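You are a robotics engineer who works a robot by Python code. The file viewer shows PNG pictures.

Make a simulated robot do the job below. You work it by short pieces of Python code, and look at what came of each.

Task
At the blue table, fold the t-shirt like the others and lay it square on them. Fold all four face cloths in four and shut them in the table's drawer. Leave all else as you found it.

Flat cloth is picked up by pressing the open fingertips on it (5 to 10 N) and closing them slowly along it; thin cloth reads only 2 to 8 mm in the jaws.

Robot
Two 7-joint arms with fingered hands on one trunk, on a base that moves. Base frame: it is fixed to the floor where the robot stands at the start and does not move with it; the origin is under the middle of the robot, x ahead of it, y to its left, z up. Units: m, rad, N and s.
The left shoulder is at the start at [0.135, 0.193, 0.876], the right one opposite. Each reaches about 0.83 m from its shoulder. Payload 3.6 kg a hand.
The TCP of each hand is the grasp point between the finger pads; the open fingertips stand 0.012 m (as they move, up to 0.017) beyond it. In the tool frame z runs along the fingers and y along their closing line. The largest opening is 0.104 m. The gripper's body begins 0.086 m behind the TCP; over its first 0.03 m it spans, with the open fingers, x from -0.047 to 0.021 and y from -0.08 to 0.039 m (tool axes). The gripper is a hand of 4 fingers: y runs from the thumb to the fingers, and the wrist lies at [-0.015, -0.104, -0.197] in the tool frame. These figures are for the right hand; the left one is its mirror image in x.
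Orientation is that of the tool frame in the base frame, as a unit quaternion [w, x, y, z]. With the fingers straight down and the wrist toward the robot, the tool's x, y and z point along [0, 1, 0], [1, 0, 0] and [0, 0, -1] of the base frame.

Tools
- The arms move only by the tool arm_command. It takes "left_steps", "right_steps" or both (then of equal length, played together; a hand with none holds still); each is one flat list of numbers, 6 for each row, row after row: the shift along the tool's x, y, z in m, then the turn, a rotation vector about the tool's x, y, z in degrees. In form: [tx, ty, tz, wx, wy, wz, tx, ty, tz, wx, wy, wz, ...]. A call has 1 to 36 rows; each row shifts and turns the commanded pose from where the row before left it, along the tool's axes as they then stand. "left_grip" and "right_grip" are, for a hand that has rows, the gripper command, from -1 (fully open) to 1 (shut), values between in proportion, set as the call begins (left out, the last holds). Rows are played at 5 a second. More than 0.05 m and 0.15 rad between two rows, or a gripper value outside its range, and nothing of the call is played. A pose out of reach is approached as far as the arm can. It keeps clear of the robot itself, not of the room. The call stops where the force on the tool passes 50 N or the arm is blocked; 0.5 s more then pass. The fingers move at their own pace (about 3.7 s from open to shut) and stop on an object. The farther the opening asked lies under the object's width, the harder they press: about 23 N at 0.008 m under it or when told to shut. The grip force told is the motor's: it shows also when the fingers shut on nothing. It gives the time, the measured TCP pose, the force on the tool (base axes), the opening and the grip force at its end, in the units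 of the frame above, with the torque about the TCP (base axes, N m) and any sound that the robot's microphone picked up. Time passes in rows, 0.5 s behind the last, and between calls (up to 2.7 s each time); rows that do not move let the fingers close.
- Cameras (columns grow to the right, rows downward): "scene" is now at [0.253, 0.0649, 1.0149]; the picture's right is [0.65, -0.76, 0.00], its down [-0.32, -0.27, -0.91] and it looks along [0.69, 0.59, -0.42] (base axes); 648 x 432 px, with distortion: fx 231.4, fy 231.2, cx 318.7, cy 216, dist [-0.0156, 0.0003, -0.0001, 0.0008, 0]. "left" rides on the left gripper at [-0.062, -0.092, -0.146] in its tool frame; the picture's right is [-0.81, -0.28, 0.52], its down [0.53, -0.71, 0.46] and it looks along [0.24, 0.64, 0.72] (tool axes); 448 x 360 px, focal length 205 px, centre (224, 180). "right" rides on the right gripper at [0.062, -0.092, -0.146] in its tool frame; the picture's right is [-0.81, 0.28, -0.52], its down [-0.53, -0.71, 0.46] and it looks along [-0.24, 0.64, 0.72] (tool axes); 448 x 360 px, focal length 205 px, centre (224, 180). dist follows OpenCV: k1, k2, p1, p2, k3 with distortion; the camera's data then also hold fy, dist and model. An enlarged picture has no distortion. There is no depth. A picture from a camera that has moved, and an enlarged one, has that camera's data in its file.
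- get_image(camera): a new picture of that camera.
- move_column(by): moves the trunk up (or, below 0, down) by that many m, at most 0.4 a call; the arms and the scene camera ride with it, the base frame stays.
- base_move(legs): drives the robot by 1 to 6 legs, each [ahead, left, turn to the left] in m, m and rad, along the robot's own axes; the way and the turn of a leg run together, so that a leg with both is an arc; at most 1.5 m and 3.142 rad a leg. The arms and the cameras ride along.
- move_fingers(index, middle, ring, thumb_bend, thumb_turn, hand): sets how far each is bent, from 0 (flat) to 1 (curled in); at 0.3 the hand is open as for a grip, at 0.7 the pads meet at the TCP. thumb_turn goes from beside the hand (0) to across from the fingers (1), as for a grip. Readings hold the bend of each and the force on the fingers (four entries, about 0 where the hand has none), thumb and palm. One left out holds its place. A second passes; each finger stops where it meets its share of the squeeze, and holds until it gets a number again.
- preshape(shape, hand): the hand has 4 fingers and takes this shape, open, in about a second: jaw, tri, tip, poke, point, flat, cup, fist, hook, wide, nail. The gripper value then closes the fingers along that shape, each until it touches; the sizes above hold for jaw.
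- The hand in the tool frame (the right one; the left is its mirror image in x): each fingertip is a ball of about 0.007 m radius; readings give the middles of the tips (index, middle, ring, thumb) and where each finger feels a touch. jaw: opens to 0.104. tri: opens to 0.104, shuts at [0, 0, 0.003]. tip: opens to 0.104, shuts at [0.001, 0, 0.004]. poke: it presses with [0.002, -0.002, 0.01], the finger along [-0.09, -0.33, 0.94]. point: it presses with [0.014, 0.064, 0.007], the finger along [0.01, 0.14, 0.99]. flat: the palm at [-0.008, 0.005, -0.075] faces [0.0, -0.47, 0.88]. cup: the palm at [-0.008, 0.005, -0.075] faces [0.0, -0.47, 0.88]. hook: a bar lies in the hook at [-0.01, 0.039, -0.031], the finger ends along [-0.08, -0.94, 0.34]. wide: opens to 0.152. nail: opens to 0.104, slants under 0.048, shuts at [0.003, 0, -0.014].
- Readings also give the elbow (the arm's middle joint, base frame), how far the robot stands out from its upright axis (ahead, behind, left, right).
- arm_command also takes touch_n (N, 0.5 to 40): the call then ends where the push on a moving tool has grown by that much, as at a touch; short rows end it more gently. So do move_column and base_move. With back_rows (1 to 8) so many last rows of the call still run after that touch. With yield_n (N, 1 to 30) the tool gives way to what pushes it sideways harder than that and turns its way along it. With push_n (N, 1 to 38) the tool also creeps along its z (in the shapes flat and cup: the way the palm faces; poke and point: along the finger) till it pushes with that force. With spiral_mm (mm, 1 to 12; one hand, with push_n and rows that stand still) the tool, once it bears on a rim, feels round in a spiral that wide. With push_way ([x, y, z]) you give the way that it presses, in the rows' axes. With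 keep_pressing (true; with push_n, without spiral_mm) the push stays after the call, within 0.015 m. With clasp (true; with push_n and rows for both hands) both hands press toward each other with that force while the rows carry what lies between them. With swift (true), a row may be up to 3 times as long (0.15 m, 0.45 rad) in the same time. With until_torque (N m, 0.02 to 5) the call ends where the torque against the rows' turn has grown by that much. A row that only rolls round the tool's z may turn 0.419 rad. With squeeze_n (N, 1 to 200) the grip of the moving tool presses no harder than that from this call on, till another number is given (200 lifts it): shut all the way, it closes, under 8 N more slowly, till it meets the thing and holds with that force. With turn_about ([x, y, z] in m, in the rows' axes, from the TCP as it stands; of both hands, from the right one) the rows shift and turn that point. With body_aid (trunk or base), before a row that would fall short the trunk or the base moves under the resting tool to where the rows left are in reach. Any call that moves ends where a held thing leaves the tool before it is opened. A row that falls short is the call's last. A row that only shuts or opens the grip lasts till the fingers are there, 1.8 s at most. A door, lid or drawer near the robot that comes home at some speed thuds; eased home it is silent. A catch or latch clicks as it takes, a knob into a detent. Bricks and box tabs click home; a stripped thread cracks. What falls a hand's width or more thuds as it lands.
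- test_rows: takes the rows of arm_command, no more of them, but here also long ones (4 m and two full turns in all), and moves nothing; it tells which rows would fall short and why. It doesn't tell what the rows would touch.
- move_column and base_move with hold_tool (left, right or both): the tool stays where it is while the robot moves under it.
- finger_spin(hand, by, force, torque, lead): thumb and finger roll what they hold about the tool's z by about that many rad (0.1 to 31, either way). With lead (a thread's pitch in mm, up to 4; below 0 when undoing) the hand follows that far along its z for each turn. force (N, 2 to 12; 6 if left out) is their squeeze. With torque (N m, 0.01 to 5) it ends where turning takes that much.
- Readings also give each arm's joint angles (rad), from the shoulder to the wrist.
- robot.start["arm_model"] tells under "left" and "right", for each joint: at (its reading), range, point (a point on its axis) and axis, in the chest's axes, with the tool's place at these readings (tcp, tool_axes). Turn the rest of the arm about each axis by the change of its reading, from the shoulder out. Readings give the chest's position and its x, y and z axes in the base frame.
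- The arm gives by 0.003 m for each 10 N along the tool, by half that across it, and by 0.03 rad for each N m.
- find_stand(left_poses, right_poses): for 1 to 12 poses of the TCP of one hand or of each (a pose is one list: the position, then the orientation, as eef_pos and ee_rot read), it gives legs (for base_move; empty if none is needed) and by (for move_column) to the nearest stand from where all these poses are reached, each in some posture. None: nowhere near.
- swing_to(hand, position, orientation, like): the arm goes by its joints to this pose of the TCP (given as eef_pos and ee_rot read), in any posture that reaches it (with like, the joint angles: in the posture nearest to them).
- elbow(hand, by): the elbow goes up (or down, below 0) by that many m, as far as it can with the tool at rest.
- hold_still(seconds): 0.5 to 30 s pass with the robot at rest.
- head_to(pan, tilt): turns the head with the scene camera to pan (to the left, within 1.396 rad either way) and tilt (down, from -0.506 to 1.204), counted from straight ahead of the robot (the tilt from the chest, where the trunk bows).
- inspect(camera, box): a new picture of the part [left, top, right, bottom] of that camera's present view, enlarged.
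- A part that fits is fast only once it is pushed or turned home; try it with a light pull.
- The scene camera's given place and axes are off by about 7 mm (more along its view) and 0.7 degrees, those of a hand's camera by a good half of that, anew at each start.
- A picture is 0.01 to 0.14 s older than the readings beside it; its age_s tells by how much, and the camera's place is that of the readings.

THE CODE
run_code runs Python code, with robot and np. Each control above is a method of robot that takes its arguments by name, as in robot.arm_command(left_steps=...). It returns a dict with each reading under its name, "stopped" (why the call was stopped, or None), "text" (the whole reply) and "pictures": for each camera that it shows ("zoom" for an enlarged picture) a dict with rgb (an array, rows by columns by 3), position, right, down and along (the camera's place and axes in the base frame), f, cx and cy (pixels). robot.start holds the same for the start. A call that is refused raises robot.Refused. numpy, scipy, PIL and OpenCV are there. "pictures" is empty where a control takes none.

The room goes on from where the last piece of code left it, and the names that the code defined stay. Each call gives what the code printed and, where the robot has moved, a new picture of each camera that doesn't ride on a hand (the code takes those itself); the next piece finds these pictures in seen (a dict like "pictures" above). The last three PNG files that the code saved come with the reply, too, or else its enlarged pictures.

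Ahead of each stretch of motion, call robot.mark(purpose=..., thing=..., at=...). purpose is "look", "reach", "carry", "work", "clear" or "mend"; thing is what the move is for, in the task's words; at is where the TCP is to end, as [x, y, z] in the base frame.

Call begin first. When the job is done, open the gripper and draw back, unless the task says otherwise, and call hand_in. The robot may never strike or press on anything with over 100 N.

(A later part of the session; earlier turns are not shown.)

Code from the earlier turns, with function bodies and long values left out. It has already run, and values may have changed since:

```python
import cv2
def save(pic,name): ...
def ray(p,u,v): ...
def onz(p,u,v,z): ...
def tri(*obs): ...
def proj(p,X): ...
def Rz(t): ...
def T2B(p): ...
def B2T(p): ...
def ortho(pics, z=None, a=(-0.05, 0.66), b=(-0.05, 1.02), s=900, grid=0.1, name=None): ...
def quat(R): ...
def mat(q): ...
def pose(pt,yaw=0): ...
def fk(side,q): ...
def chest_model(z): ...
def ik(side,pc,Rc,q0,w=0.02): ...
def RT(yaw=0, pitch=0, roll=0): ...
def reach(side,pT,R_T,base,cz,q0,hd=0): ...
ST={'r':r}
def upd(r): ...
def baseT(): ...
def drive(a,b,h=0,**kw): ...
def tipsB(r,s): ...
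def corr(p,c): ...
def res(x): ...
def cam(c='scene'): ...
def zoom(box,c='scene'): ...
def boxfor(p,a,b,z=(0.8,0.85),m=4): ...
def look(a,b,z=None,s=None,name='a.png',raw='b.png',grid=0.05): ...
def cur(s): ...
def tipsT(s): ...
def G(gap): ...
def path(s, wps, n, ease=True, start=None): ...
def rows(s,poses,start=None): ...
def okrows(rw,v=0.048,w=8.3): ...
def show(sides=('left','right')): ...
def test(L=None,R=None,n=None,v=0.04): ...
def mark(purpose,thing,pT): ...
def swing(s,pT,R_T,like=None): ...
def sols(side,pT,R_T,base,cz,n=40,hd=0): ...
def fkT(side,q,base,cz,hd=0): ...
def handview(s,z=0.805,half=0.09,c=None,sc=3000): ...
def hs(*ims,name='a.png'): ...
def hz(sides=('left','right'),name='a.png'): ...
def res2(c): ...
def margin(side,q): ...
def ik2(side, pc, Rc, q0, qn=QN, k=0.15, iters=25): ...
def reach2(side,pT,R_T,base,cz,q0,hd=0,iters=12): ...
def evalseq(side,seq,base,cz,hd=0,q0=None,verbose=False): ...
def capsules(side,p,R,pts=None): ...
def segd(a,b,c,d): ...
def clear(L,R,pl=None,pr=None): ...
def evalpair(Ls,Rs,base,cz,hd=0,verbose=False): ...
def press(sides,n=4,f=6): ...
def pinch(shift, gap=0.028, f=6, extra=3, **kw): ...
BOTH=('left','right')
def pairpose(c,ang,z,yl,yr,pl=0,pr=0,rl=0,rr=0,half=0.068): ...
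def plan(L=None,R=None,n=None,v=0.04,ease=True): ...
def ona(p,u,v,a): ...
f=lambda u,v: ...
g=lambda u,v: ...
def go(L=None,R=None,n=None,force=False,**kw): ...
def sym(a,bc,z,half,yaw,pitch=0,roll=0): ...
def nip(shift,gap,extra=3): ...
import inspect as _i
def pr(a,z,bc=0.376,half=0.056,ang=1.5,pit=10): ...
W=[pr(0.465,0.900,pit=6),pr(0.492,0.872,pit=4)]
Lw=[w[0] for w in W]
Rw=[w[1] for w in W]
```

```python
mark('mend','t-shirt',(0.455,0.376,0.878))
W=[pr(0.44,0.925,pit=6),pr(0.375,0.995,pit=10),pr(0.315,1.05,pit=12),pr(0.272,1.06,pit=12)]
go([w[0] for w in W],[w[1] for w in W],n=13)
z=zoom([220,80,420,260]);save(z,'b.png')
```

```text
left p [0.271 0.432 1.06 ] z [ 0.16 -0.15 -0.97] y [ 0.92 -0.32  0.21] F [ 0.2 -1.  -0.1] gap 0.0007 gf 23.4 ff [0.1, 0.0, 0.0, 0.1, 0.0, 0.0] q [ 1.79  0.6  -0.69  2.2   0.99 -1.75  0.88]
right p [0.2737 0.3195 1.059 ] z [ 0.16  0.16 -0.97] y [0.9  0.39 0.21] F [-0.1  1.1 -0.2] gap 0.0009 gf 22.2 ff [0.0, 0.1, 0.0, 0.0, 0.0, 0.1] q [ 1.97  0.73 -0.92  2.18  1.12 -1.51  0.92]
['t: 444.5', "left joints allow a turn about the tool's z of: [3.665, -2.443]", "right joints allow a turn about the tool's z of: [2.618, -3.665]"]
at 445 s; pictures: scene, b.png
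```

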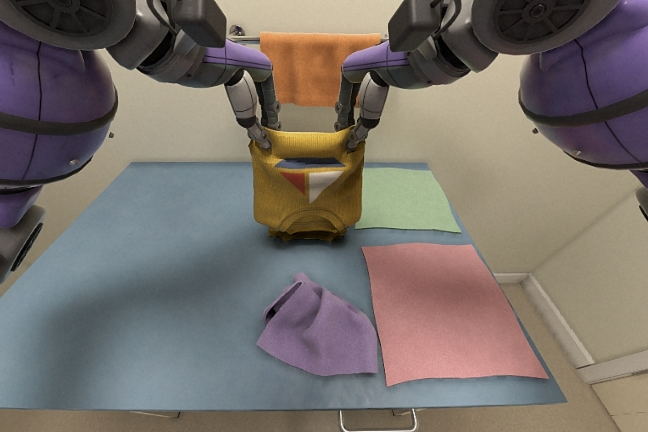

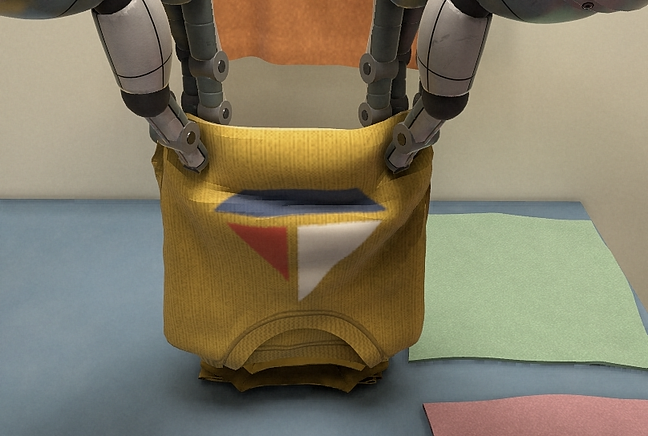

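```python
mark('carry','t-shirt',(0.455,0.376,0.878))
W=[pr(0.282,1.028,pit=12),pr(0.348,0.985,pit=8),pr(0.415,0.928,pit=3),pr(0.452,0.885,pit=-2)]
test([w[0] for w in W],[w[1] for w in W],n=14)
go([w[0] for w in W],[w[1] for w in W],n=14)
zz=look((0.2,0.6),(0.2,0.56),0.86,name='a.png',raw='b.png')
hz(name='c.png')
```

```text
every row is in reach
left fingertips at the last pose, as now bent (base frame): [[1.009, 0.762, 0.879], [1.011, 0.78, 0.881], [1.002, 0.796, 0.882], [0.991, 0.766, 0.881]]
right fingertips at the last pose, as now bent (base frame): [[1.047, 0.678, 0.881], [1.061, 0.667, 0.881], [1.069, 0.651, 0.883], [1.039, 0.661, 0.883]]
left p [0.4505 0.4309 0.8851] z [-0.06 -0.07 -1.  ] y [ 0.94 -0.34 -0.03] F [ 0.2 -0.6  0.2] gap 0.0007 gf 23.1 ff [0.0, 0.0, 0.0, 0.0, 0.1, 0.1] q [ 1.72  0.34 -0.87  1.25  0.87 -1.31  0.35]
right p [0.4532 0.3203 0.8853] z [-0.06  0.07 -1.  ] y [ 0.92  0.4  -0.03] F [-0.9  1.  -0.3] gap 0.0008 gf 23.0 ff [0.1, 0.0, 0.1, 0.1, 0.0, 0.1] q [ 1.84  0.38 -1.1   1.2   1.08 -1.18  0.34]
['t: 448.1', "left joints allow a turn about the tool's z of: [0.873, -1.571]", "right joints allow a turn about the tool's z of: [1.571, -0.873]"]
at 448 s; pictures: scene, a.png, b.png, c.png
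```

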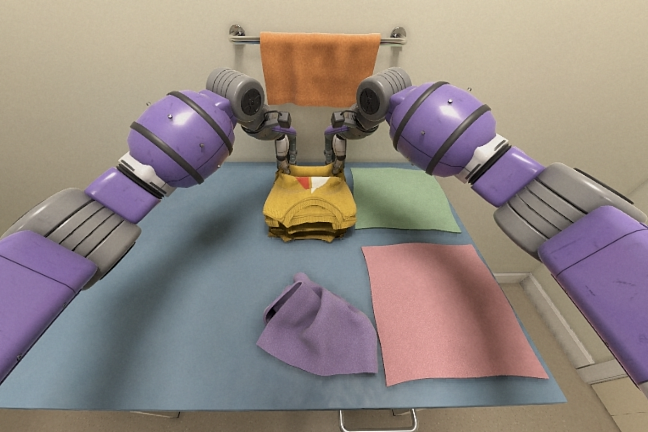

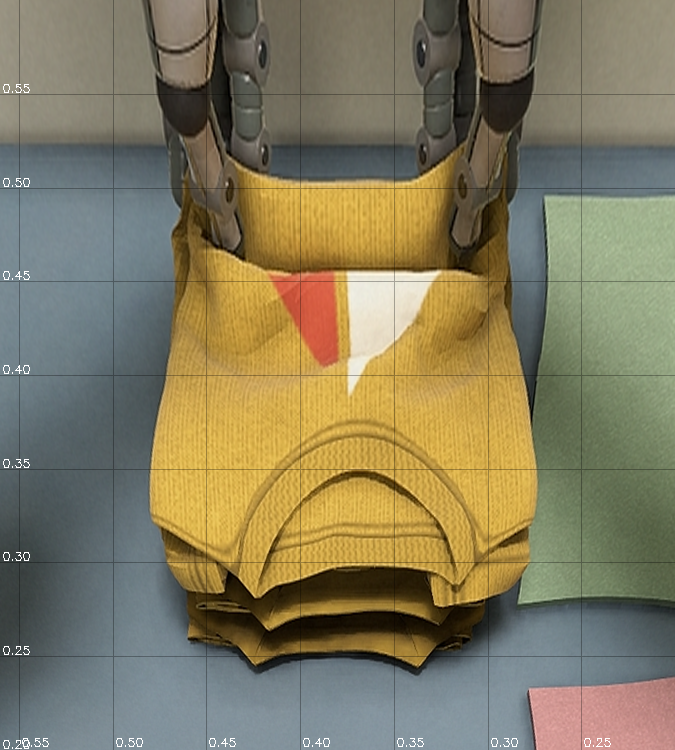

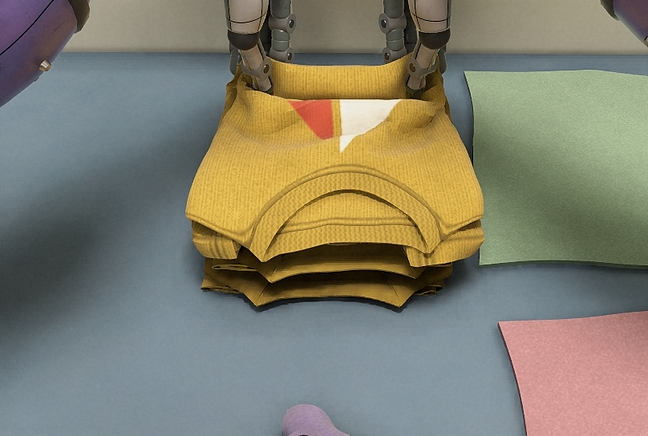

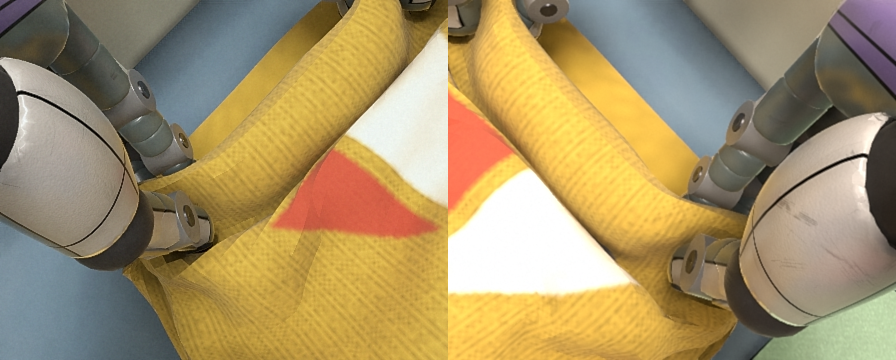

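```python
W=[pr(0.463,0.874,pit=-2)]
go([w[0] for w in W],[w[1] for w in W],n=2,quiet=True)
mark('clear','t-shirt',(0.42,0.376,0.96))
W=[pr(0.478,0.877,pit=1,half=0.058),pr(0.505,0.882,pit=6,half=0.06),pr(0.527,0.893,pit=12,half=0.062)]
go([w[0] for w in W],[w[1] for w in W],n=8,lg=G(0.035),rg=G(0.035),ease=False)
zz=look((0.2,0.6),(0.2,0.56),0.86,name='a.png',raw='b.png')
hz(name='c.png')
```

```text
left p [0.5252 0.4388 0.8932] z [ 0.16 -0.15 -0.97] y [ 0.92 -0.33  0.21] F [0. 0. 0.] gap 0.036 gf 0.0 ff [0.1, 0.1, 0.0, 0.0, 0.0, 0.0] q [ 1.74  0.29 -0.85  1.03  0.85 -0.98  0.2 ]
right p [0.5286 0.3142 0.893 ] z [ 0.15  0.15 -0.98] y [0.9  0.39 0.2 ] F [-0.1  0.3  0. ] gap 0.0363 gf 0.0 ff [0.0, 0.1, 0.1, 0.1, 0.0, 0.0] q [ 1.86  0.3  -1.08  0.93  1.09 -0.87  0.13]
['t: 451.3', "left joints allow a turn about the tool's z of: [0.524, -1.396]", "right joints allow a turn about the tool's z of: [1.396, -0.349]"]
at 452 s; pictures: scene, a.png, b.png, c.png
```

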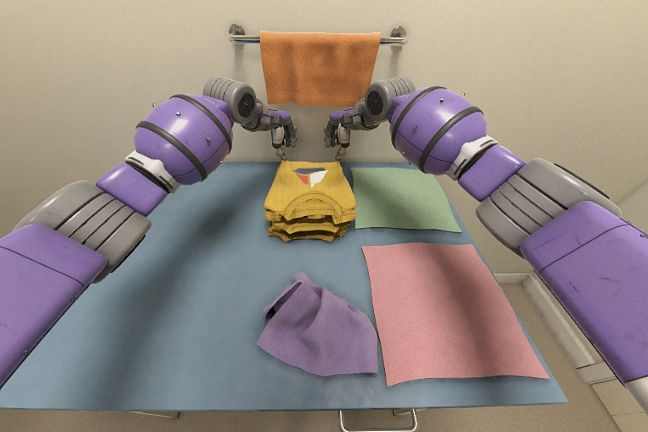

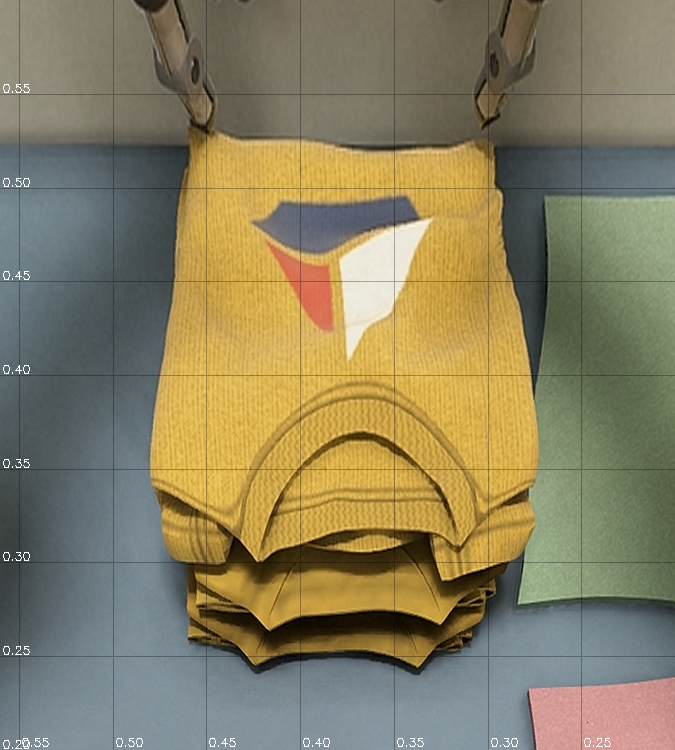

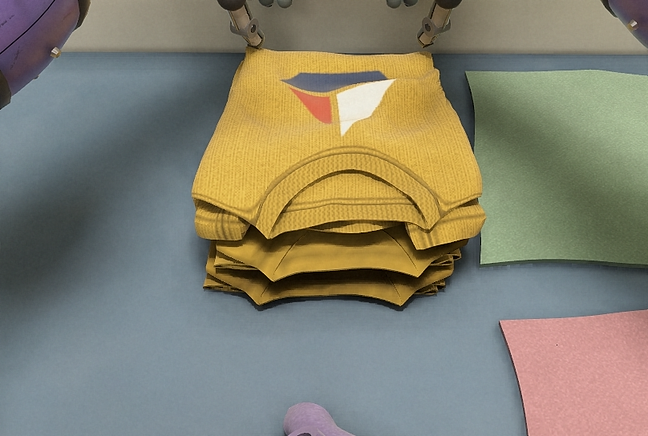

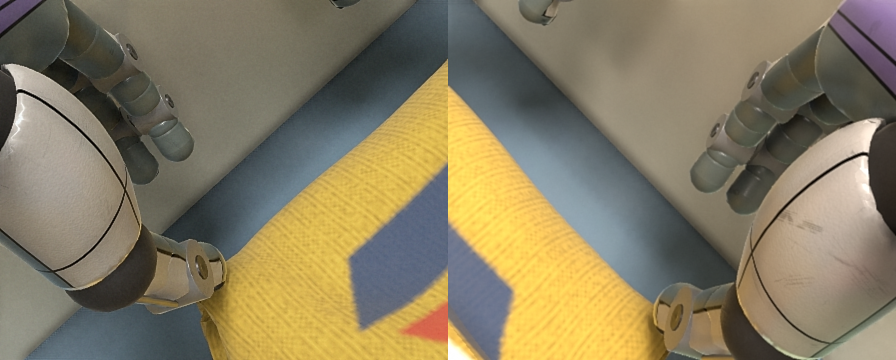

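```python
W=[pr(0.517,0.922,pit=14,half=0.068),pr(0.43,0.975,pit=12,half=0.10),pr(0.36,0.99,pit=8,half=0.125)]
go([w[0] for w in W],[w[1] for w in W],n=9)
zz=look((0.2,0.6),(0.2,0.56),0.865,name='a.png',raw='b.png')
pl=cam('left');pr_=cam('right');hs(pl['rgb'],pr_['rgb'],name='c.png')
```

```text
left p [0.3564 0.5011 0.9888] z [ 0.1  -0.13 -0.99] y [ 0.94 -0.33  0.14] F [ 0.3 -0.3  0.2] gap 0.036 gf 0.1 ff [0.1, 0.1, 0.0, 0.1, 0.0, 0.0] q [ 1.65  0.73 -0.71  1.91  1.   -1.45  0.56]
right p [0.3631 0.2518 0.989 ] z [ 0.09  0.14 -0.99] y [0.91 0.39 0.14] F [-0.1  0.5  0. ] gap 0.0363 gf 0.1 ff [0.0, 0.0, 0.0, 0.0, 0.1, 0.1] q [ 1.84  0.8  -0.98  1.85  1.14 -1.27  0.56]
['t: 457.5', "left joints allow a turn about the tool's z of: [2.443, -2.793]", "right joints allow a turn about the tool's z of: [3.142, -2.094]"]
at 458 s; pictures: scene, a.png, b.png, c.png
```

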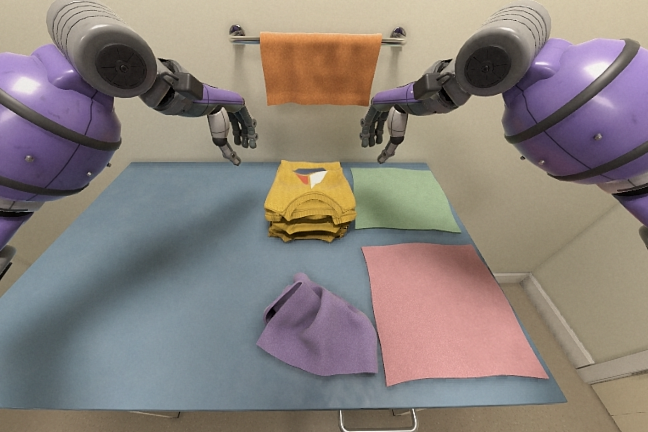

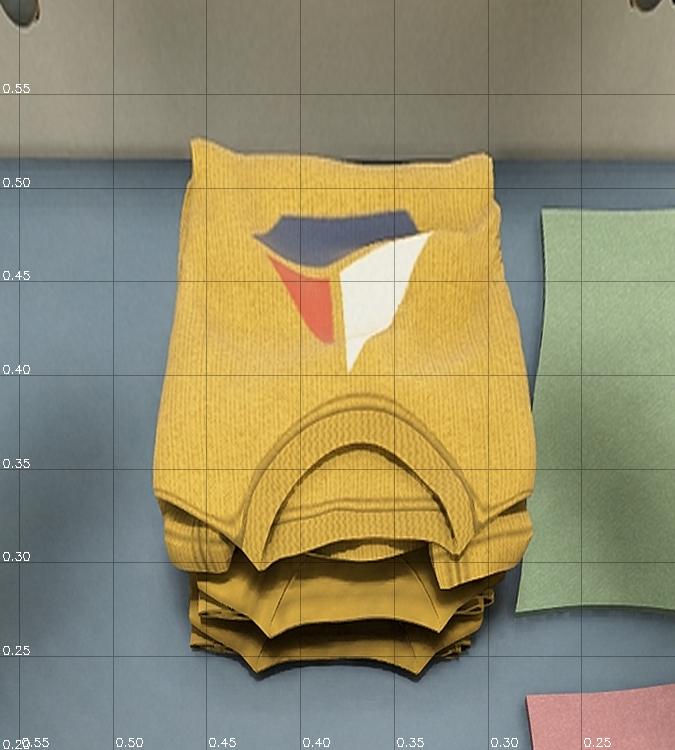

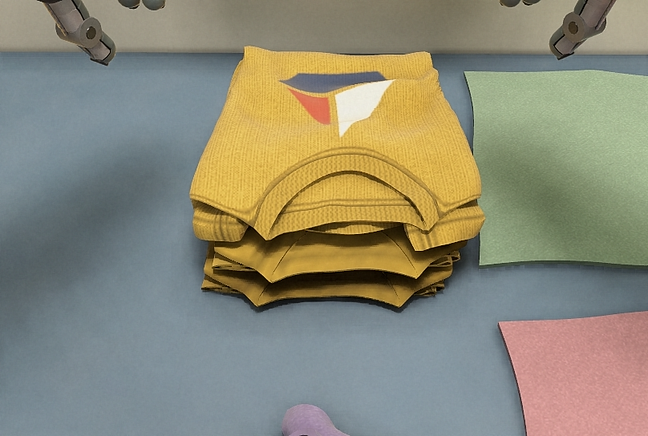

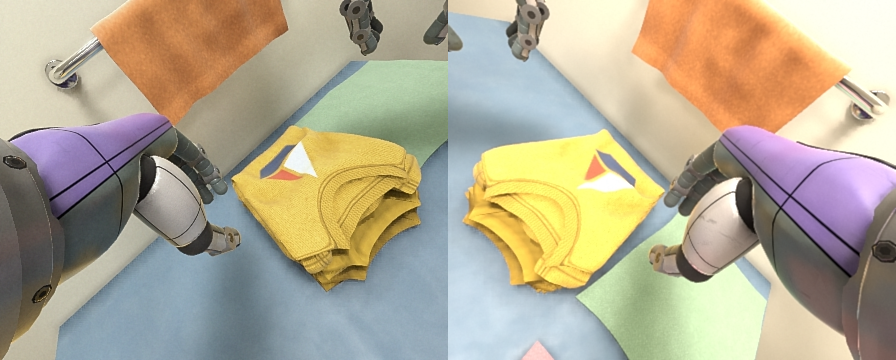

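```python
zl=zoom([225,115,430,295],'left');zr=zoom([5,115,220,295],'right');zs=zoom([255,150,370,245])
big=lambda im:cv2.resize(im,None,fx=1.4,fy=1.4,interpolation=cv2.INTER_CUBIC)
hs(big(zl['rgb']),big(zr['rgb']),name='a.png');save(zs,'b.png')
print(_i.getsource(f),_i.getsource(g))
```

```text
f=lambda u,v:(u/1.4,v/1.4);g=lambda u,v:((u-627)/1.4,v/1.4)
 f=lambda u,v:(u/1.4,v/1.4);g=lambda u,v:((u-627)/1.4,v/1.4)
at 459 s; pictures: a.png, b.png
```

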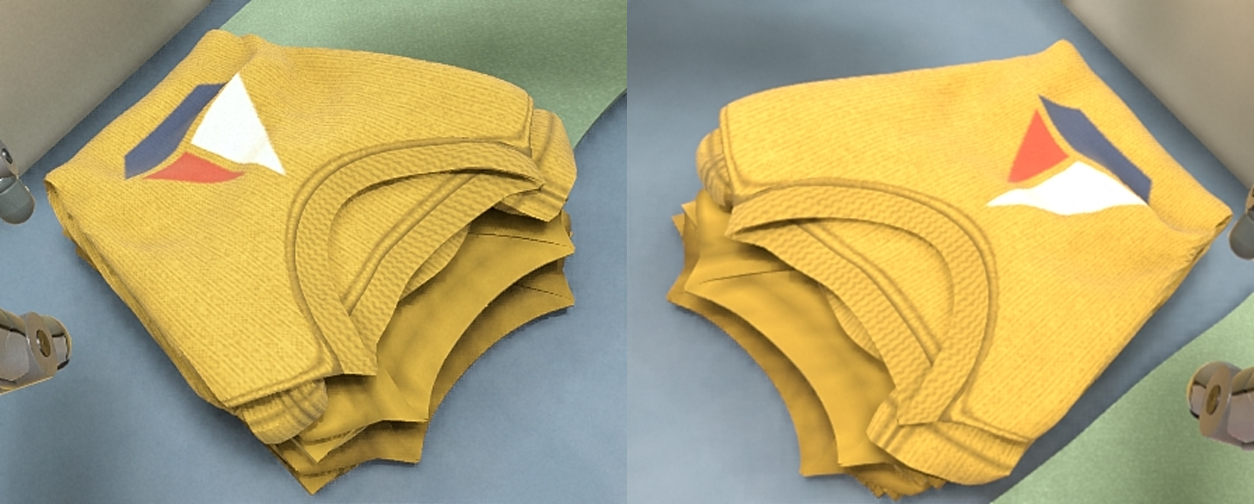

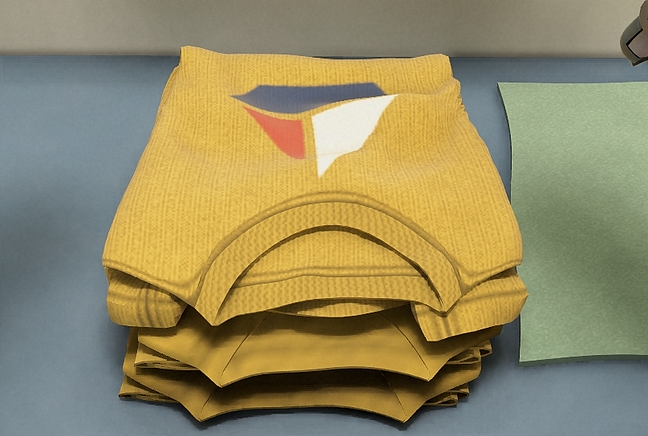

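```python
def T3(n,*o):
    x,e=tri(*o);print(n,B2T(x).round(3),e);return B2T(x)
T3('collarL',(zs,214,326),(zl,*f(377,375)),(zr,*g(726,236)))
T3('collarR',(zs,446,315),(zl,*f(543,186)),(zr,*g(897,425)))
T3('shoulderL',(zs,103,265),(zl,*f(224,407)),(zr,*g(723,108)))
T3('shoulderR',(zs,522,262),(zl,*f(533,97)),(zr,*g(1033,440)))
T3('farL',(zs,182,46),(zl,*f(47,180)),(zr,*g(1063,41)))
T3('farR',(zs,447,55),(zl,*f(213,31)),(zr,*g(1230,213)))
T3('white tip',(zs,319,178),(zl,*f(284,175)),(zr,*g(988,204)))
T3('white R',(zs,394,95),(zl,*f(238,72)),(zr,*g(1148,204)))
T3('red L',(zs,243,107),(zl,*f(144,178)),(zr,*g(1037,110)))
T3('white mid',(zs,312,115),(zl,*f(191,141)),(zr,*g(1082,161)))
T3('hemR',(zs,428,341),(zr,*g(868,437)))
```

```text
collarL [0.304 0.422 0.855] [0.0001, 0.0026, 0.0026]
collarR [0.308 0.314 0.859] [0.0006, 0.0031, 0.0027]
shoulderL [0.331 0.476 0.869] [0.0006, 0.0037, 0.004]
shoulderR [0.338 0.275 0.864] [0.0005, 0.0005, 0.0007]
farL [0.499 0.454 0.882] [0.0009, 0.0018, 0.0017]
farR [0.512 0.3   0.868] [0.0009, 0.0017, 0.0015]
white tip [0.387 0.374 0.877] [0.0007, 0.0025, 0.0019]
white R [0.458 0.331 0.879] [0.0021, 0.0025, 0.0011]
red L [0.45  0.416 0.875] [0.0007, 0.0024, 0.0018]
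white mid [0.454 0.378 0.867] [0.0007, 0.0018, 0.0011]
hemR [0.299 0.321 0.849] [0.0019, 0.0019]
at 459 s; pictures: none, as the robot has not moved
```

```python
zz=look((-0.03,0.62),(-0.04,0.52),0.803,name='a.png',raw='b.png')
print(ST['r']['text'][:2500])
```

```text
t: 457.5
left_eef_pos: [0.8865, 0.7954, 0.9888]
left_ee_rot: [0.081, 0.681, 0.728, 0.02]
left_contact_force: [0.4, -0.1, 0.2]
left_torque: [0.01, 0.06, 0.02]
left_finger_gap: 0.036
left_gripper_force: 0.1
left_shape: jaw
left_bend: [0.56, 0.57, 0.57, 0.56, 1.0]
left_finger forces: [0.1, 0.1, 0.0, 0.1, 0.0, 0.0]
left_fingertips: [[-0.0065, 0.0254, 0.004], [0.0106, 0.024, 0.0041], [0.0274, 0.0252, -0.0002], [-0.0003, -0.0259, 0.0028]]
left_joint angles: [1.651, 0.728, -0.709, 1.908, 0.997, -1.454, 0.559]
left_elbow: [0.533, 0.922, 1.011]
right_eef_pos: [0.9914, 0.5692, 0.989]
right_ee_rot: [-0.016, 0.365, 0.927, 0.081]
right_contact_force: [-0.3, 0.4, 0.0]
right_torque: [-0.06, -0.03, -0.07]
right_finger_gap: 0.0363
right_gripper_force: 0.1
right_shape: jaw
right_bend: [0.57, 0.56, 0.57, 0.56, 1.0]
right_finger forces: [0.0, 0.0, 0.0, 0.0, 0.1, 0.1]
right_fingertips: [[0.0062, 0.0241, 0.0031], [-0.0111, 0.0241, 0.0035], [-0.028, 0.025, -0.0001], [-0.0002, -0.0257, 0.0034]]
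right_joint angles: [1.841, 0.805, -0.976, 1.848, 1.14, -1.267, 0.555]
right_elbow: [0.843, 0.199, 1.054]
left joints allow a turn about the tool's z of: [2.443, -2.793]
right joints allow a turn about the tool's z of: [3.142, -2.094]
trunk travel left (down, up): [-0.337, 0.199]
robot x, y, heading: [0.4019, 0.4459, 0.402]
stands out: [0.65, 0.28, 0.46, 0.48]
chest position: [0.4601, 0.4708, 1.1165]
chest axes: [[0.7769, 0.3327, -0.5346], [-0.3936, 0.9193, 0.0], [0.4914, 0.2104, 0.8451]]
head pan, tilt: [0.0, 0.799]
at 459 s; pictures: a.png, b.png
```

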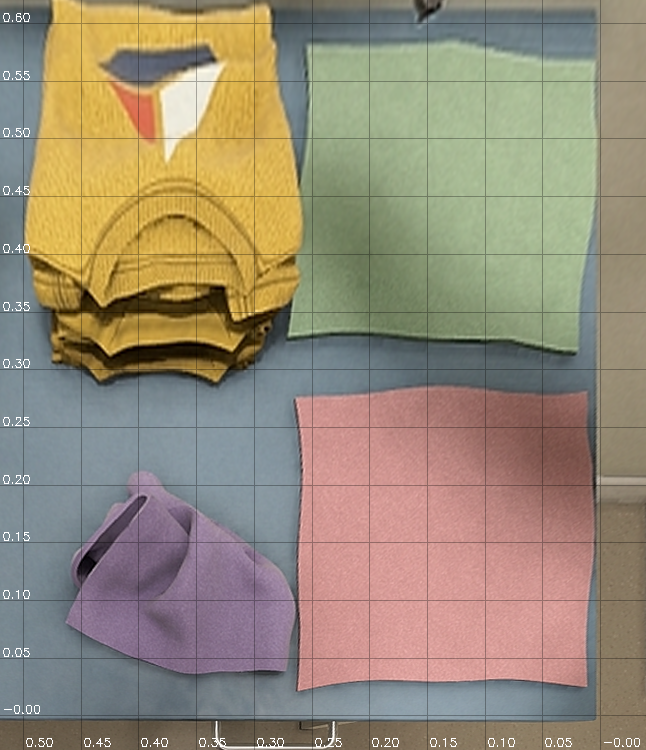

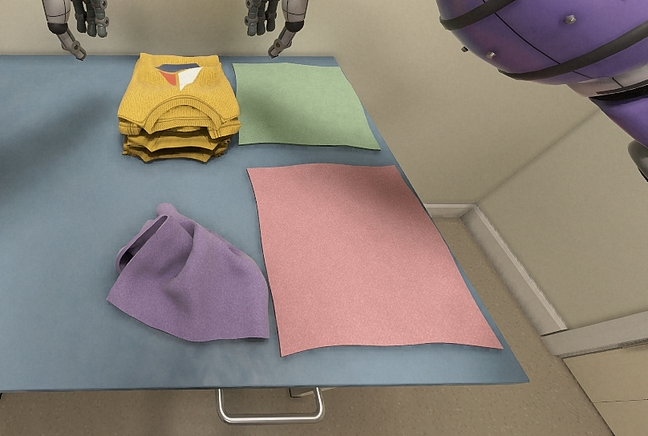

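```python
for base in [(-0.42,0.137),(-0.46,0.137),(-0.50,0.137)]:
    S=[sym(0.258,0.137,0.813,0.08,15,5,3),sym(0.155,0.137,0.89,0.08,15,12,3),sym(0.066,0.137,0.828,0.08,15,20,3),sym(0.01,0.137,0.84,0.08,15,15,3)]
    print(base,evalpair([(np.array(s[0][0]),s[0][1]) for s in S],[(np.array(s[1][0]),s[1][1]) for s in S],base,1.116,verbose=False))
print(S[0])
```

```text
(-0.42, 0.137) (-0.13, -0.13, [0.053, 0.062, 0.07, 0.065])
(-0.46, 0.137) (0.11, 0.11, [0.053, 0.062, 0.07, 0.065])
(-0.5, 0.137) (0.25, 0.25, [0.053, 0.062, 0.07, 0.065])
(([0.258, 0.21700000000000003, 0.813], array([[ 0.2629,  0.9623,  0.0705],
       [ 0.9634, -0.2578, -0.0731],
       [-0.0521,  0.0872, -0.9948]])), ([0.258, 0.05700000000000001, 0.813], array([[-0.2629,  0.9623,  0.0705],
       [ 0.9634,  0.2578,  0.0731],
       [ 0.0521,  0.0872, -0.9948]])))
at 459 s; pictures: none, as the robot has not moved
```

```python
def EP(S,base,cz,verbose=False): return evalpair([(np.array(s[0][0]),s[0][1]) for s in S],[(np.array(s[1][0]),s[1][1]) for s in S],base,cz,verbose=verbose)
for cz in (1.116,1.2,1.26,1.31):
  print(cz,np.round(chest_model(cz)[0],3))
  for ba in (-0.34,-0.38,-0.42,-0.46,-0.50):
    S=[sym(0.258,0.137,0.813,0.08,15,5,3),sym(0.155,0.137,0.89,0.08,15,12,3),sym(0.066,0.137,0.828,0.08,15,20,3),sym(0.01,0.137,0.84,0.08,15,15,3)]
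    print('  ',ba,EP(S,(ba,0.137),cz)[:2])
print(EP(S,(-0.50,0.137),1.116,True))
```

```text
1.116 [0.067 0.    1.116]
   -0.34 (-0.75, -0.75)
   -0.38 (-0.45, -0.45)
   -0.42 (-0.13, -0.13)
   -0.46 (0.11, 0.11)
   -0.5 (0.25, 0.25)
1.2 [0.047 0.    1.2  ]
   -0.34 (-0.07, -0.07)
   -0.38 (0.1, 0.1)
   -0.42 (0.21, 0.21)
   -0.46 (0.33, 0.33)
   -0.5 (-0.24, -0.24)
1.26 [0.032 0.    1.26 ]
   -0.34 (0.22, 0.22)
   -0.38 (0.31, 0.31)
   -0.42 (0.41, 0.41)
   -0.46 (-1.97, -1.97)
   -0.5 (-0.44, -0.45)
1.31 [0.02 0.   1.31]
   -0.34 (0.41, 0.41)
   -0.38 (0.42, 0.42)
   -0.42 (-0.11, -0.12)
   -0.46 (-0.85, -0.85)
   -0.5 (-0.89, -0.9)
   left [0.26 0.22 0.81] m 0.44 [ 1.87  0.28 -1.45  0.79  1.18 -0.74  0.36] el [-0.12  0.39  1.04] wr [0.15 0.27 1.  ]
   left [0.16 0.22 0.89] m 0.84 [ 1.93  0.68 -1.47  1.68  0.81 -0.94  0.95] el [-0.16  0.5   1.06] wr [0.02 0.28 1.06]
   left [0.07 0.22 0.83] m 0.44 [ 1.72  0.85 -1.56  2.07  0.26 -0.97  1.36] el [-0.2   0.54  1.02] wr [-0.09  0.28  0.98]
   left [0.01 0.22 0.84] m 0.25 [ 1.76  0.9  -1.58  2.27  0.37 -1.13  1.36] el [-0.21  0.56  1.03] wr [-0.13  0.28  1.  ]
   right [0.26 0.06 0.81] m 0.44 [ 1.87  0.28 -1.45  0.79  1.18 -0.74  0.35] el [-0.12 -0.11  1.04] wr [0.15 0.   1.  ]
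   right [0.16 0.06 0.89] m 0.84 [ 1.93  0.68 -1.47  1.68  0.81 -0.94  0.95] el [-0.16 -0.23  1.06] wr [ 0.02 -0.    1.06]
   right [0.07 0.06 0.83] m 0.44 [ 1.72  0.85 -1.56  2.07  0.26 -0.97  1.36] el [-0.2  -0.27  1.02] wr [-0.09 -0.01  0.98]
   right [0.01 0.06 0.84] m 0.25 [ 1.76  0.9  -1.58  2.27  0.37 -1.13  1.36] el [-0.21 -0.28  1.03] wr [-0.13 -0.01  1.  ]
(0.25, 0.25, [0.053, 0.062, 0.07, 0.065])
at 459 s; pictures: none, as the robot has not moved
```

```python
S1=[sym(0.258,0.137,0.813,0.08,15,3,3),sym(0.155,0.137,0.89,0.08,15,10,3),sym(0.066,0.137,0.828,0.08,15,15,3),sym(0.015,0.137,0.84,0.08,15,8,3)]
S2=[sym(0.345,0.14,0.813,0.08,15,8,3),sym(0.14,0.137,0.9,0.08,15,5,3),sym(0.24,0.137,0.83,0.08,15,-10,3),sym(0.29,0.137,0.85,0.08,15,-5,3)]
for cz in (1.116,1.16,1.2,1.24):
  for ba in (-0.36,-0.38,-0.40,-0.42,-0.44):
    print(cz,ba,EP(S1,(ba,0.137),cz)[:1],EP(S2,(ba,0.137),cz)[:1])
```

```text
1.116 -0.36 (-0.43,) (0.26,)
1.116 -0.38 (-0.28,) (0.34,)
1.116 -0.4 (-0.13,) (0.42,)
1.116 -0.42 (0.04,) (0.46,)
1.116 -0.44 (0.11,) (0.18,)
1.16 -0.36 (-0.18,) (0.32,)
1.16 -0.38 (-0.04,) (0.4,)
1.16 -0.4 (0.08,) (0.45,)
1.16 -0.42 (0.14,) (0.17,)
1.16 -0.44 (0.21,) (-0.21,)
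1.2 -0.36 (0.07,) (0.4,)
1.2 -0.38 (0.13,) (0.42,)
1.2 -0.4 (0.19,) (0.13,)
1.2 -0.42 (0.25,) (-0.2,)
1.2 -0.44 (0.31,) (-0.35,)
1.24 -0.36 (0.2,) (0.35,)
1.24 -0.38 (0.26,) (-0.03,)
1.24 -0.4 (0.31,) (-2.14,)
1.24 -0.42 (0.37,) (-1.31,)
1.24 -0.44 (0.29,) (-0.67,)
at 459 s; pictures: none, as the robot has not moved
```

```python
mark('reach','pink face cloth',(0.258,0.137,0.83))
drive(-0.475,0.137)
show()
zz=look((-0.05,0.62),(-0.06,0.52),0.803,name='a.png',raw='b.png')
p=cam();zd=zoom(boxfor(p,(-0.06,0.02),(0.0,0.6),z=(0.6,0.8)));save(zd,'c.png')
```

```text
base [-0.4757  0.1324 -0.0066]
left p [0.1094 0.2632 0.9884] z [ 0.1  -0.13 -0.99] y [ 0.93 -0.33  0.14] F [ 0.  -0.4  0.6] gap 0.036 gf 0.1 ff [0.0, 0.0, 0.1, 0.0, 0.0, 0.0] q [ 1.65  0.73 -0.71  1.91  1.   -1.45  0.56]
right p [0.1159 0.0138 0.9887] z [ 0.09  0.14 -0.99] y [0.91 0.39 0.14] F [-0.   0.7  0.2] gap 0.0363 gf 0.1 ff [0.0, 0.1, 0.0, 0.1, 0.0, 0.0] q [ 1.84  0.8  -0.98  1.85  1.14 -1.27  0.55]
['t: 461.9']
at 462 s; pictures: scene, a.png, b.png, c.png
```

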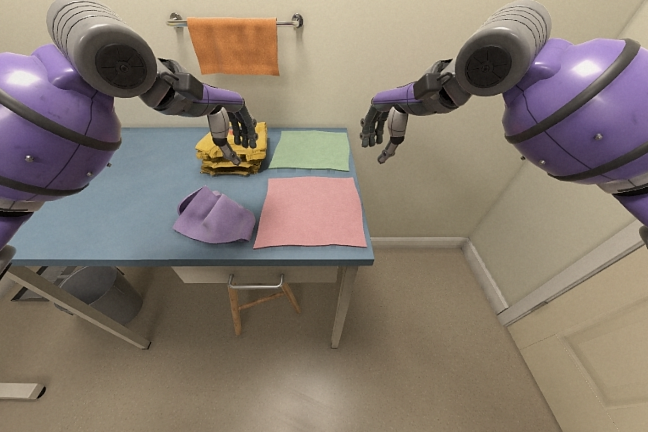

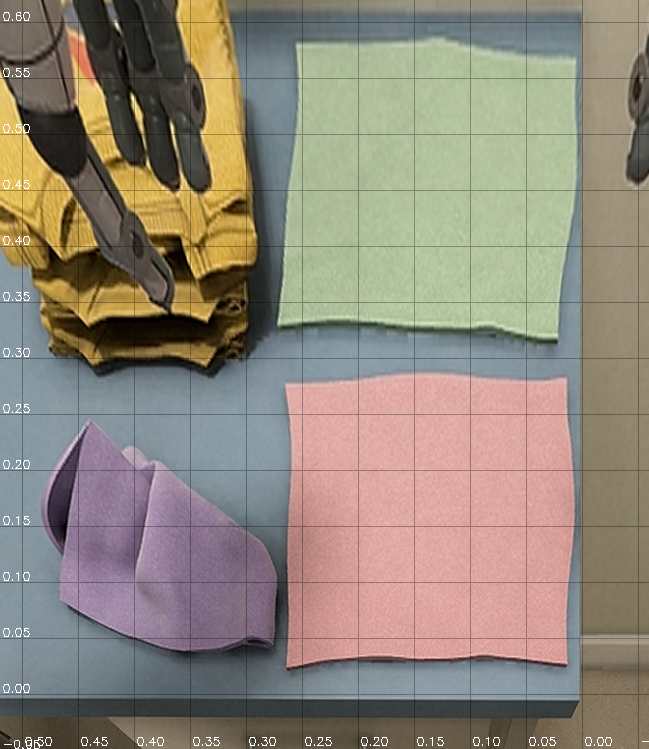

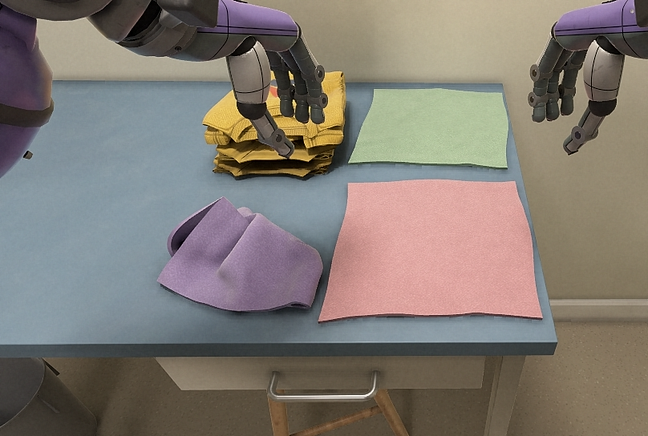

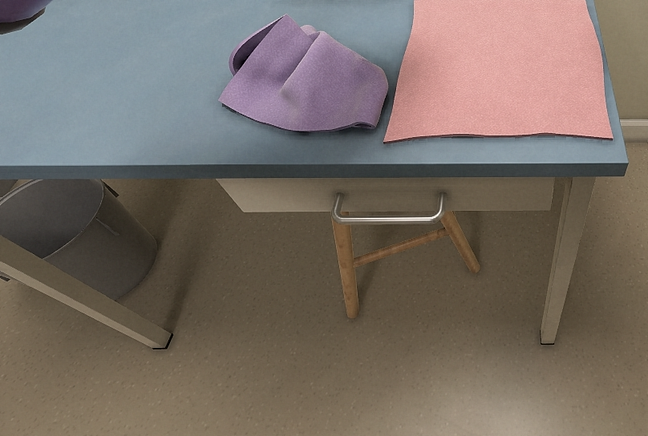

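```python
PD1=zoom(boxfor(cam(),(-0.06,0.02),(0.05,0.5),z=(0.65,0.8)))
mark('reach','pink face cloth',(0.258,0.137,0.813))
A=sym(0.235,0.137,0.88,0.083,15,5,3);B=sym(0.258,0.137,0.821,0.08,15,4,3)
go([A[0],B[0]],[A[1],B[1]],n=10,lg=G(0.03),rg=G(0.03))
hs(handview('left',0.803,0.07),handview('right',0.803,0.07),name='a.png')
```

```text
left p [0.2582 0.2169 0.822 ] z [ 0.05 -0.07 -1.  ] y [ 0.96 -0.26  0.07] F [0.  0.1 0.4] gap 0.0297 gf 0.0 ff [0.1, 0.0, 0.0, 0.0, 0.1, 0.1] q [ 1.67  0.28 -0.88  0.98  0.76 -1.02  0.28]
right p [0.2568 0.0562 0.8214] z [ 0.06  0.07 -1.  ] y [0.96 0.26 0.07] F [-0.4  0.3  0. ] gap 0.0291 gf 0.1 ff [0.1, 0.0, 0.1, 0.0, 0.1, 0.0] q [ 1.77  0.32 -1.14  0.98  0.91 -0.92  0.38]
['t: 465.1', "left joints allow a turn about the tool's z of: [0.524, -1.222]", "right joints allow a turn about the tool's z of: [1.047, -0.524]"]
at 465 s; pictures: scene, a.png
```

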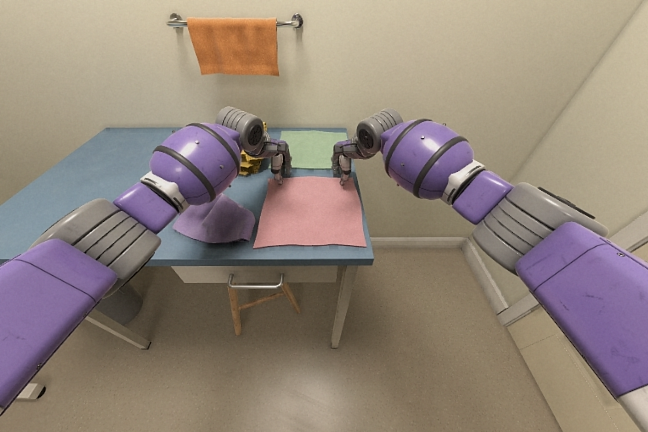

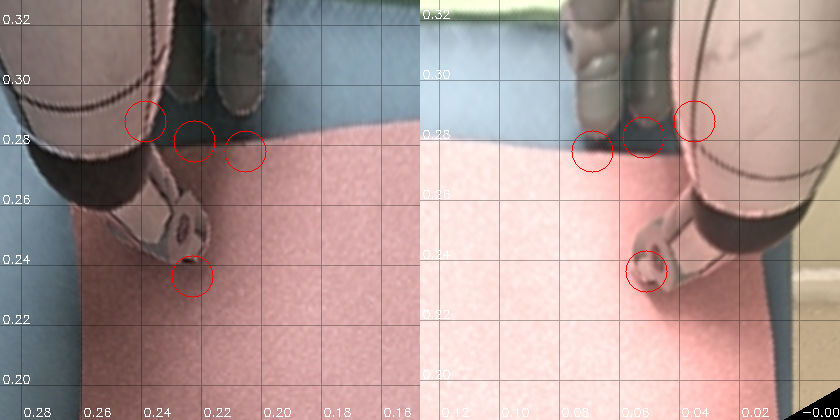

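```python
press(BOTH,6,7)
pinch({'left':-1,'right':-1},gap=0.03,f=7)
mark('work','pink face cloth',(0.066,0.137,0.828))
pL,pR=cur('left')[0],cur('right')[0];half=(pL[1]-pR[1])/2;print(half)
A=sym(0.232,0.137,0.845,half,15,6,3);B=sym(0.20,0.137,0.877,half,15,9,3)
go([A[0],B[0]],[A[1],B[1]],n=5)
zz=look((-0.05,0.35),(-0.06,0.34),0.803,name='a.png',raw='b.png');hz(name='c.png')
```

```text
left p [0.258  0.2157 0.8151] z [ 0.05 -0.07 -1.  ] y [ 0.96 -0.26  0.07] F [-0.1  1.3  7.2] gap 0.0285 gf 0.0 ff [0.0, 0.0, 0.0, 0.2, 0.1, 0.0] q [ 1.66  0.27 -0.88  0.96  0.76 -1.    0.27]
right p [0.2573 0.0571 0.816 ] z [ 0.06  0.07 -1.  ] y [0.96 0.26 0.07] F [ 0.  -1.   7.5] gap 0.0293 gf 0.1 ff [0.1, 0.0, 0.0, 0.0, 0.0, 0.1] q [ 1.76  0.31 -1.14  0.96  0.91 -0.91  0.37]
['t: 466.7', "left joints allow a turn about the tool's z of: [0.524, -1.222]", "right joints allow a turn about the tool's z of: [1.047, -0.524]"]
left p [0.244  0.2185 0.814 ] z [ 0.06 -0.07 -1.  ] y [ 0.96 -0.26  0.07] F [-0.3 -1.9  6.4] gap 0.0 gf 22.7 ff [0.0, 0.0, 0.0, 0.0, 0.0, 0.0] q [ 1.62  0.32 -0.88  1.08  0.74 -1.03  0.32]
right p [0.2433 0.0542 0.8157] z [ 0.06  0.07 -1.  ] y [0.96 0.26 0.08] F [0.5 0.6 7. ] gap 0.0 gf 23.0 ff [0.1, 0.1, 0.0, 0.0, 0.0, 0.1] q [ 1.73  0.37 -1.14  1.08  0.88 -0.94  0.44]
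['t: 469.0', "left joints allow a turn about the tool's z of: [0.698, -1.222]", "right joints allow a turn about the tool's z of: [1.222, -0.698]"]
0.0821446831081793
left p [0.2002 0.2203 0.8728] z [ 0.14 -0.08 -0.99] y [ 0.96 -0.25  0.15] F [ 0.2 -0.7  0.1] gap 0.0 gf 22.8 ff [0.0, 0.0, 0.1, 0.0, 0.1, 0.0] q [ 1.56  0.47 -0.84  1.51  0.66 -1.2   0.51]
right p [0.2003 0.0545 0.8717] z [ 0.13  0.09 -0.99] y [0.96 0.25 0.15] F [ 0.4  1.5 -0.3] gap 0.0 gf 23.2 ff [0.1, 0.0, 0.0, 0.0, 0.0, 0.0] q [ 1.71  0.53 -1.09  1.49  0.78 -1.09  0.64]
['t: 470.5', "left joints allow a turn about the tool's z of: [1.396, -1.92]", "right joints allow a turn about the tool's z of: [1.92, -1.396]"]
at 470 s; pictures: scene, a.png, b.png, c.png
```

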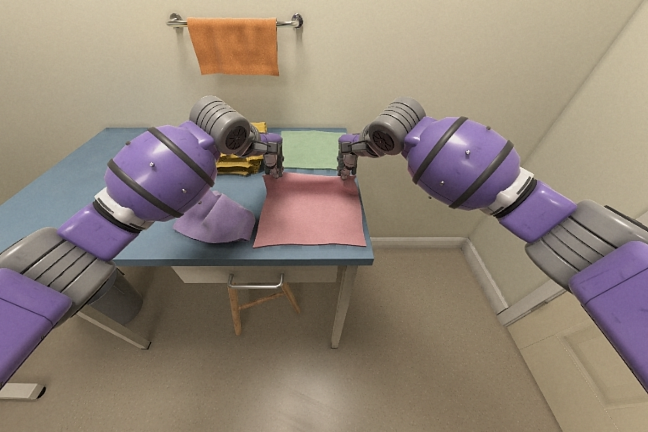

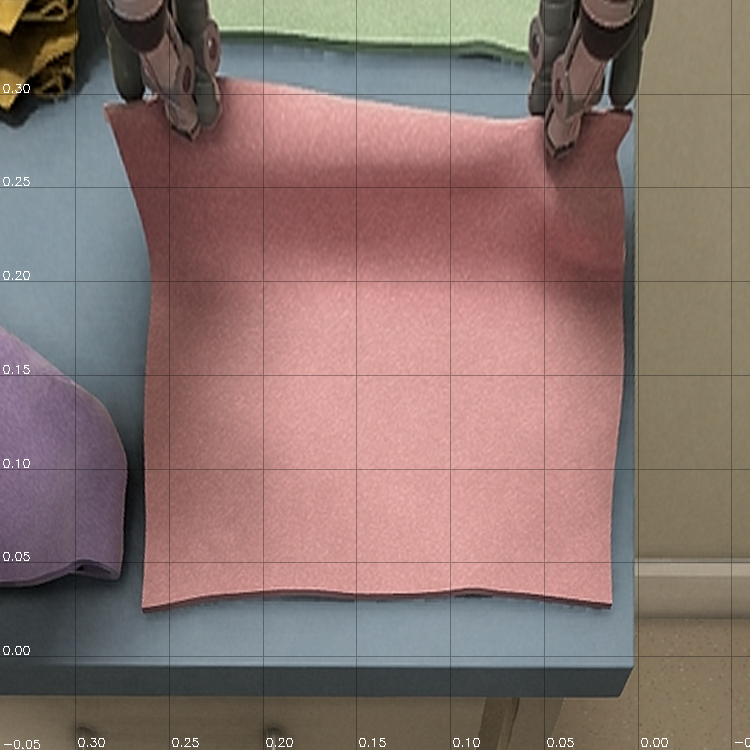

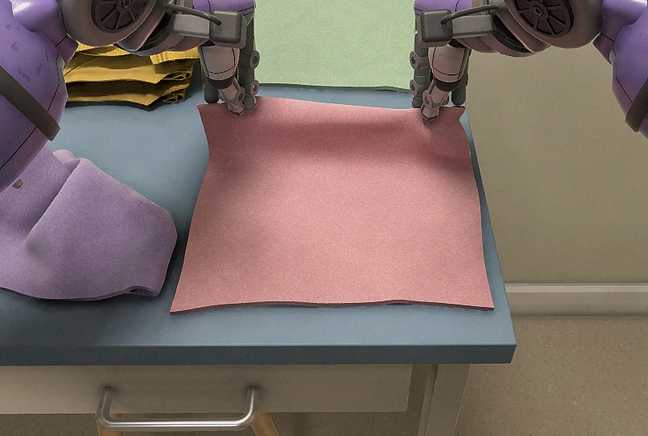

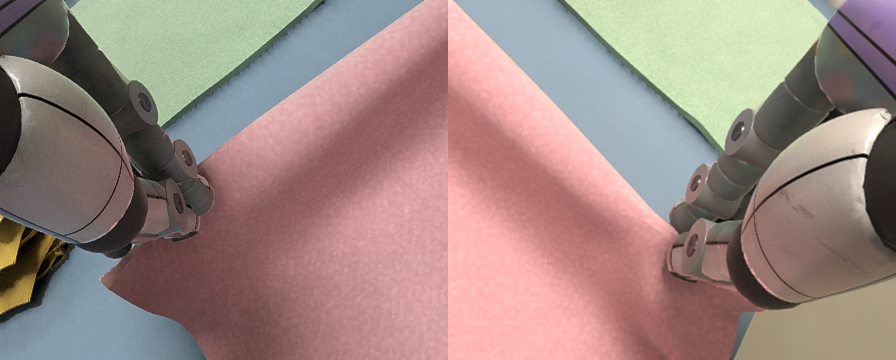

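```python
pl=cam('left');pr_=cam('right')
zl=zoom([160,120,448,340],'left');zr=zoom([0,120,288,340],'right')
hs(big(zl['rgb']),big(zr['rgb']),name='a.png')
zs=zoom([255,155,365,215]);save(zs,'b.png')
```

```text
at 470 s; pictures: a.png, b.png
```

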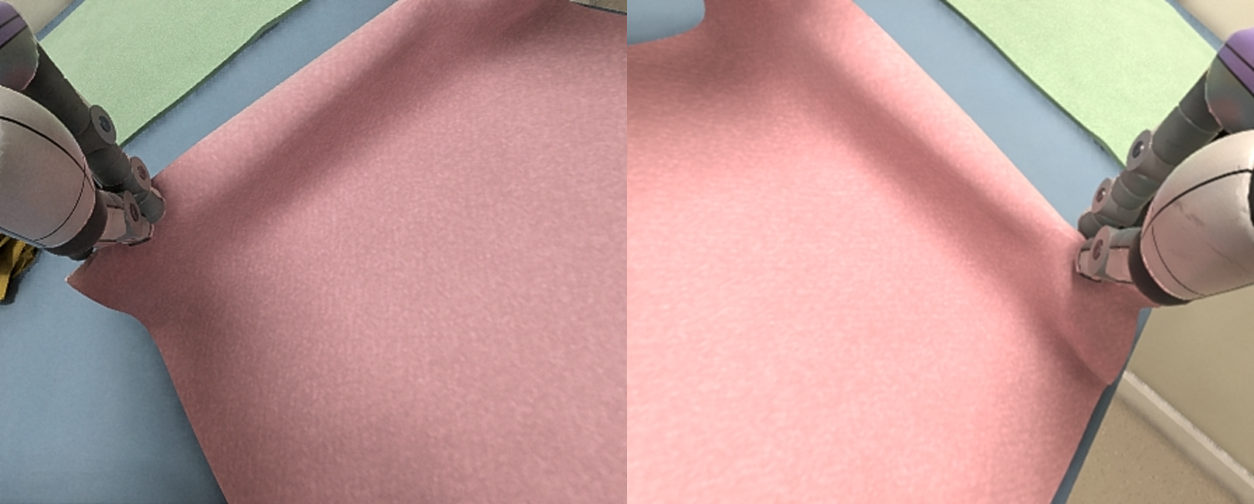

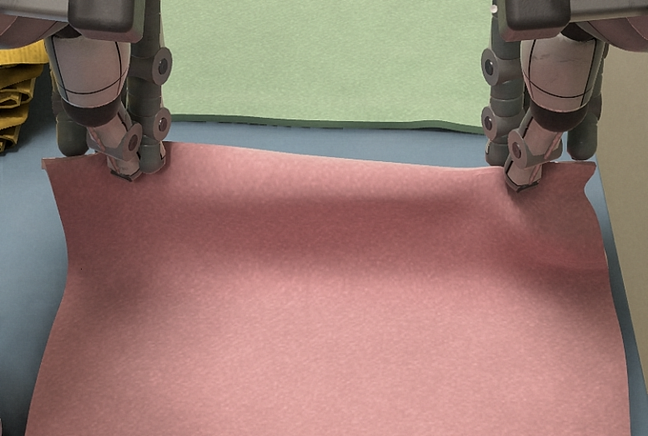

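```python
S=[sym(0.15,0.137,0.889,half,15,16,3),sym(0.10,0.137,0.872,half,15,24,3),sym(0.066,0.137,0.838,half,15,30,3)]
print(EP(S,(-0.4757,0.1324),1.116))
test([s[0] for s in S],[s[1] for s in S],n=9)
go([s[0] for s in S],[s[1] for s in S],n=9)
zz=look((-0.05,0.35),(-0.06,0.34),0.803,name='a.png',raw='b.png');hz(name='c.png')
```

```text
(0.3, 0.3, [0.07, 0.078, 0.083])
every row is in reach
left fingertips at the last pose, as now bent (base frame): [[0.732, 0.415, 0.835], [0.736, 0.436, 0.836], [0.727, 0.449, 0.836], [0.729, 0.423, 0.833]]
right fingertips at the last pose, as now bent (base frame): [[0.798, 0.281, 0.837], [0.808, 0.271, 0.836], [0.815, 0.25, 0.837], [0.793, 0.27, 0.831]]
left p [0.0659 0.219  0.838 ] z [ 0.47 -0.18 -0.87] y [ 0.84 -0.22  0.5 ] F [0.4 0.2 0.2] gap 0.0 gf 22.6 ff [0.1, 0.1, 0.1, 0.0, 0.0, 0.1] q [ 0.99  0.74 -0.78  2.21  0.05 -0.99  0.91]
right p [0.0661 0.0549 0.8382] z [ 0.47  0.18 -0.86] y [0.84 0.22 0.5 ] F [ 0.1  0.5 -0.2] gap 0.0 gf 22.4 ff [0.1, 0.1, 0.0, 0.0, 0.0, 0.0] q [ 1.25  0.84 -1.1   2.2  -0.01 -0.99  1.18]
['t: 472.9', "left joints allow a turn about the tool's z of: [0.873, -1.92]", "right joints allow a turn about the tool's z of: [1.92, -1.047]"]
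at 473 s; pictures: scene, a.png, b.png, c.png
```

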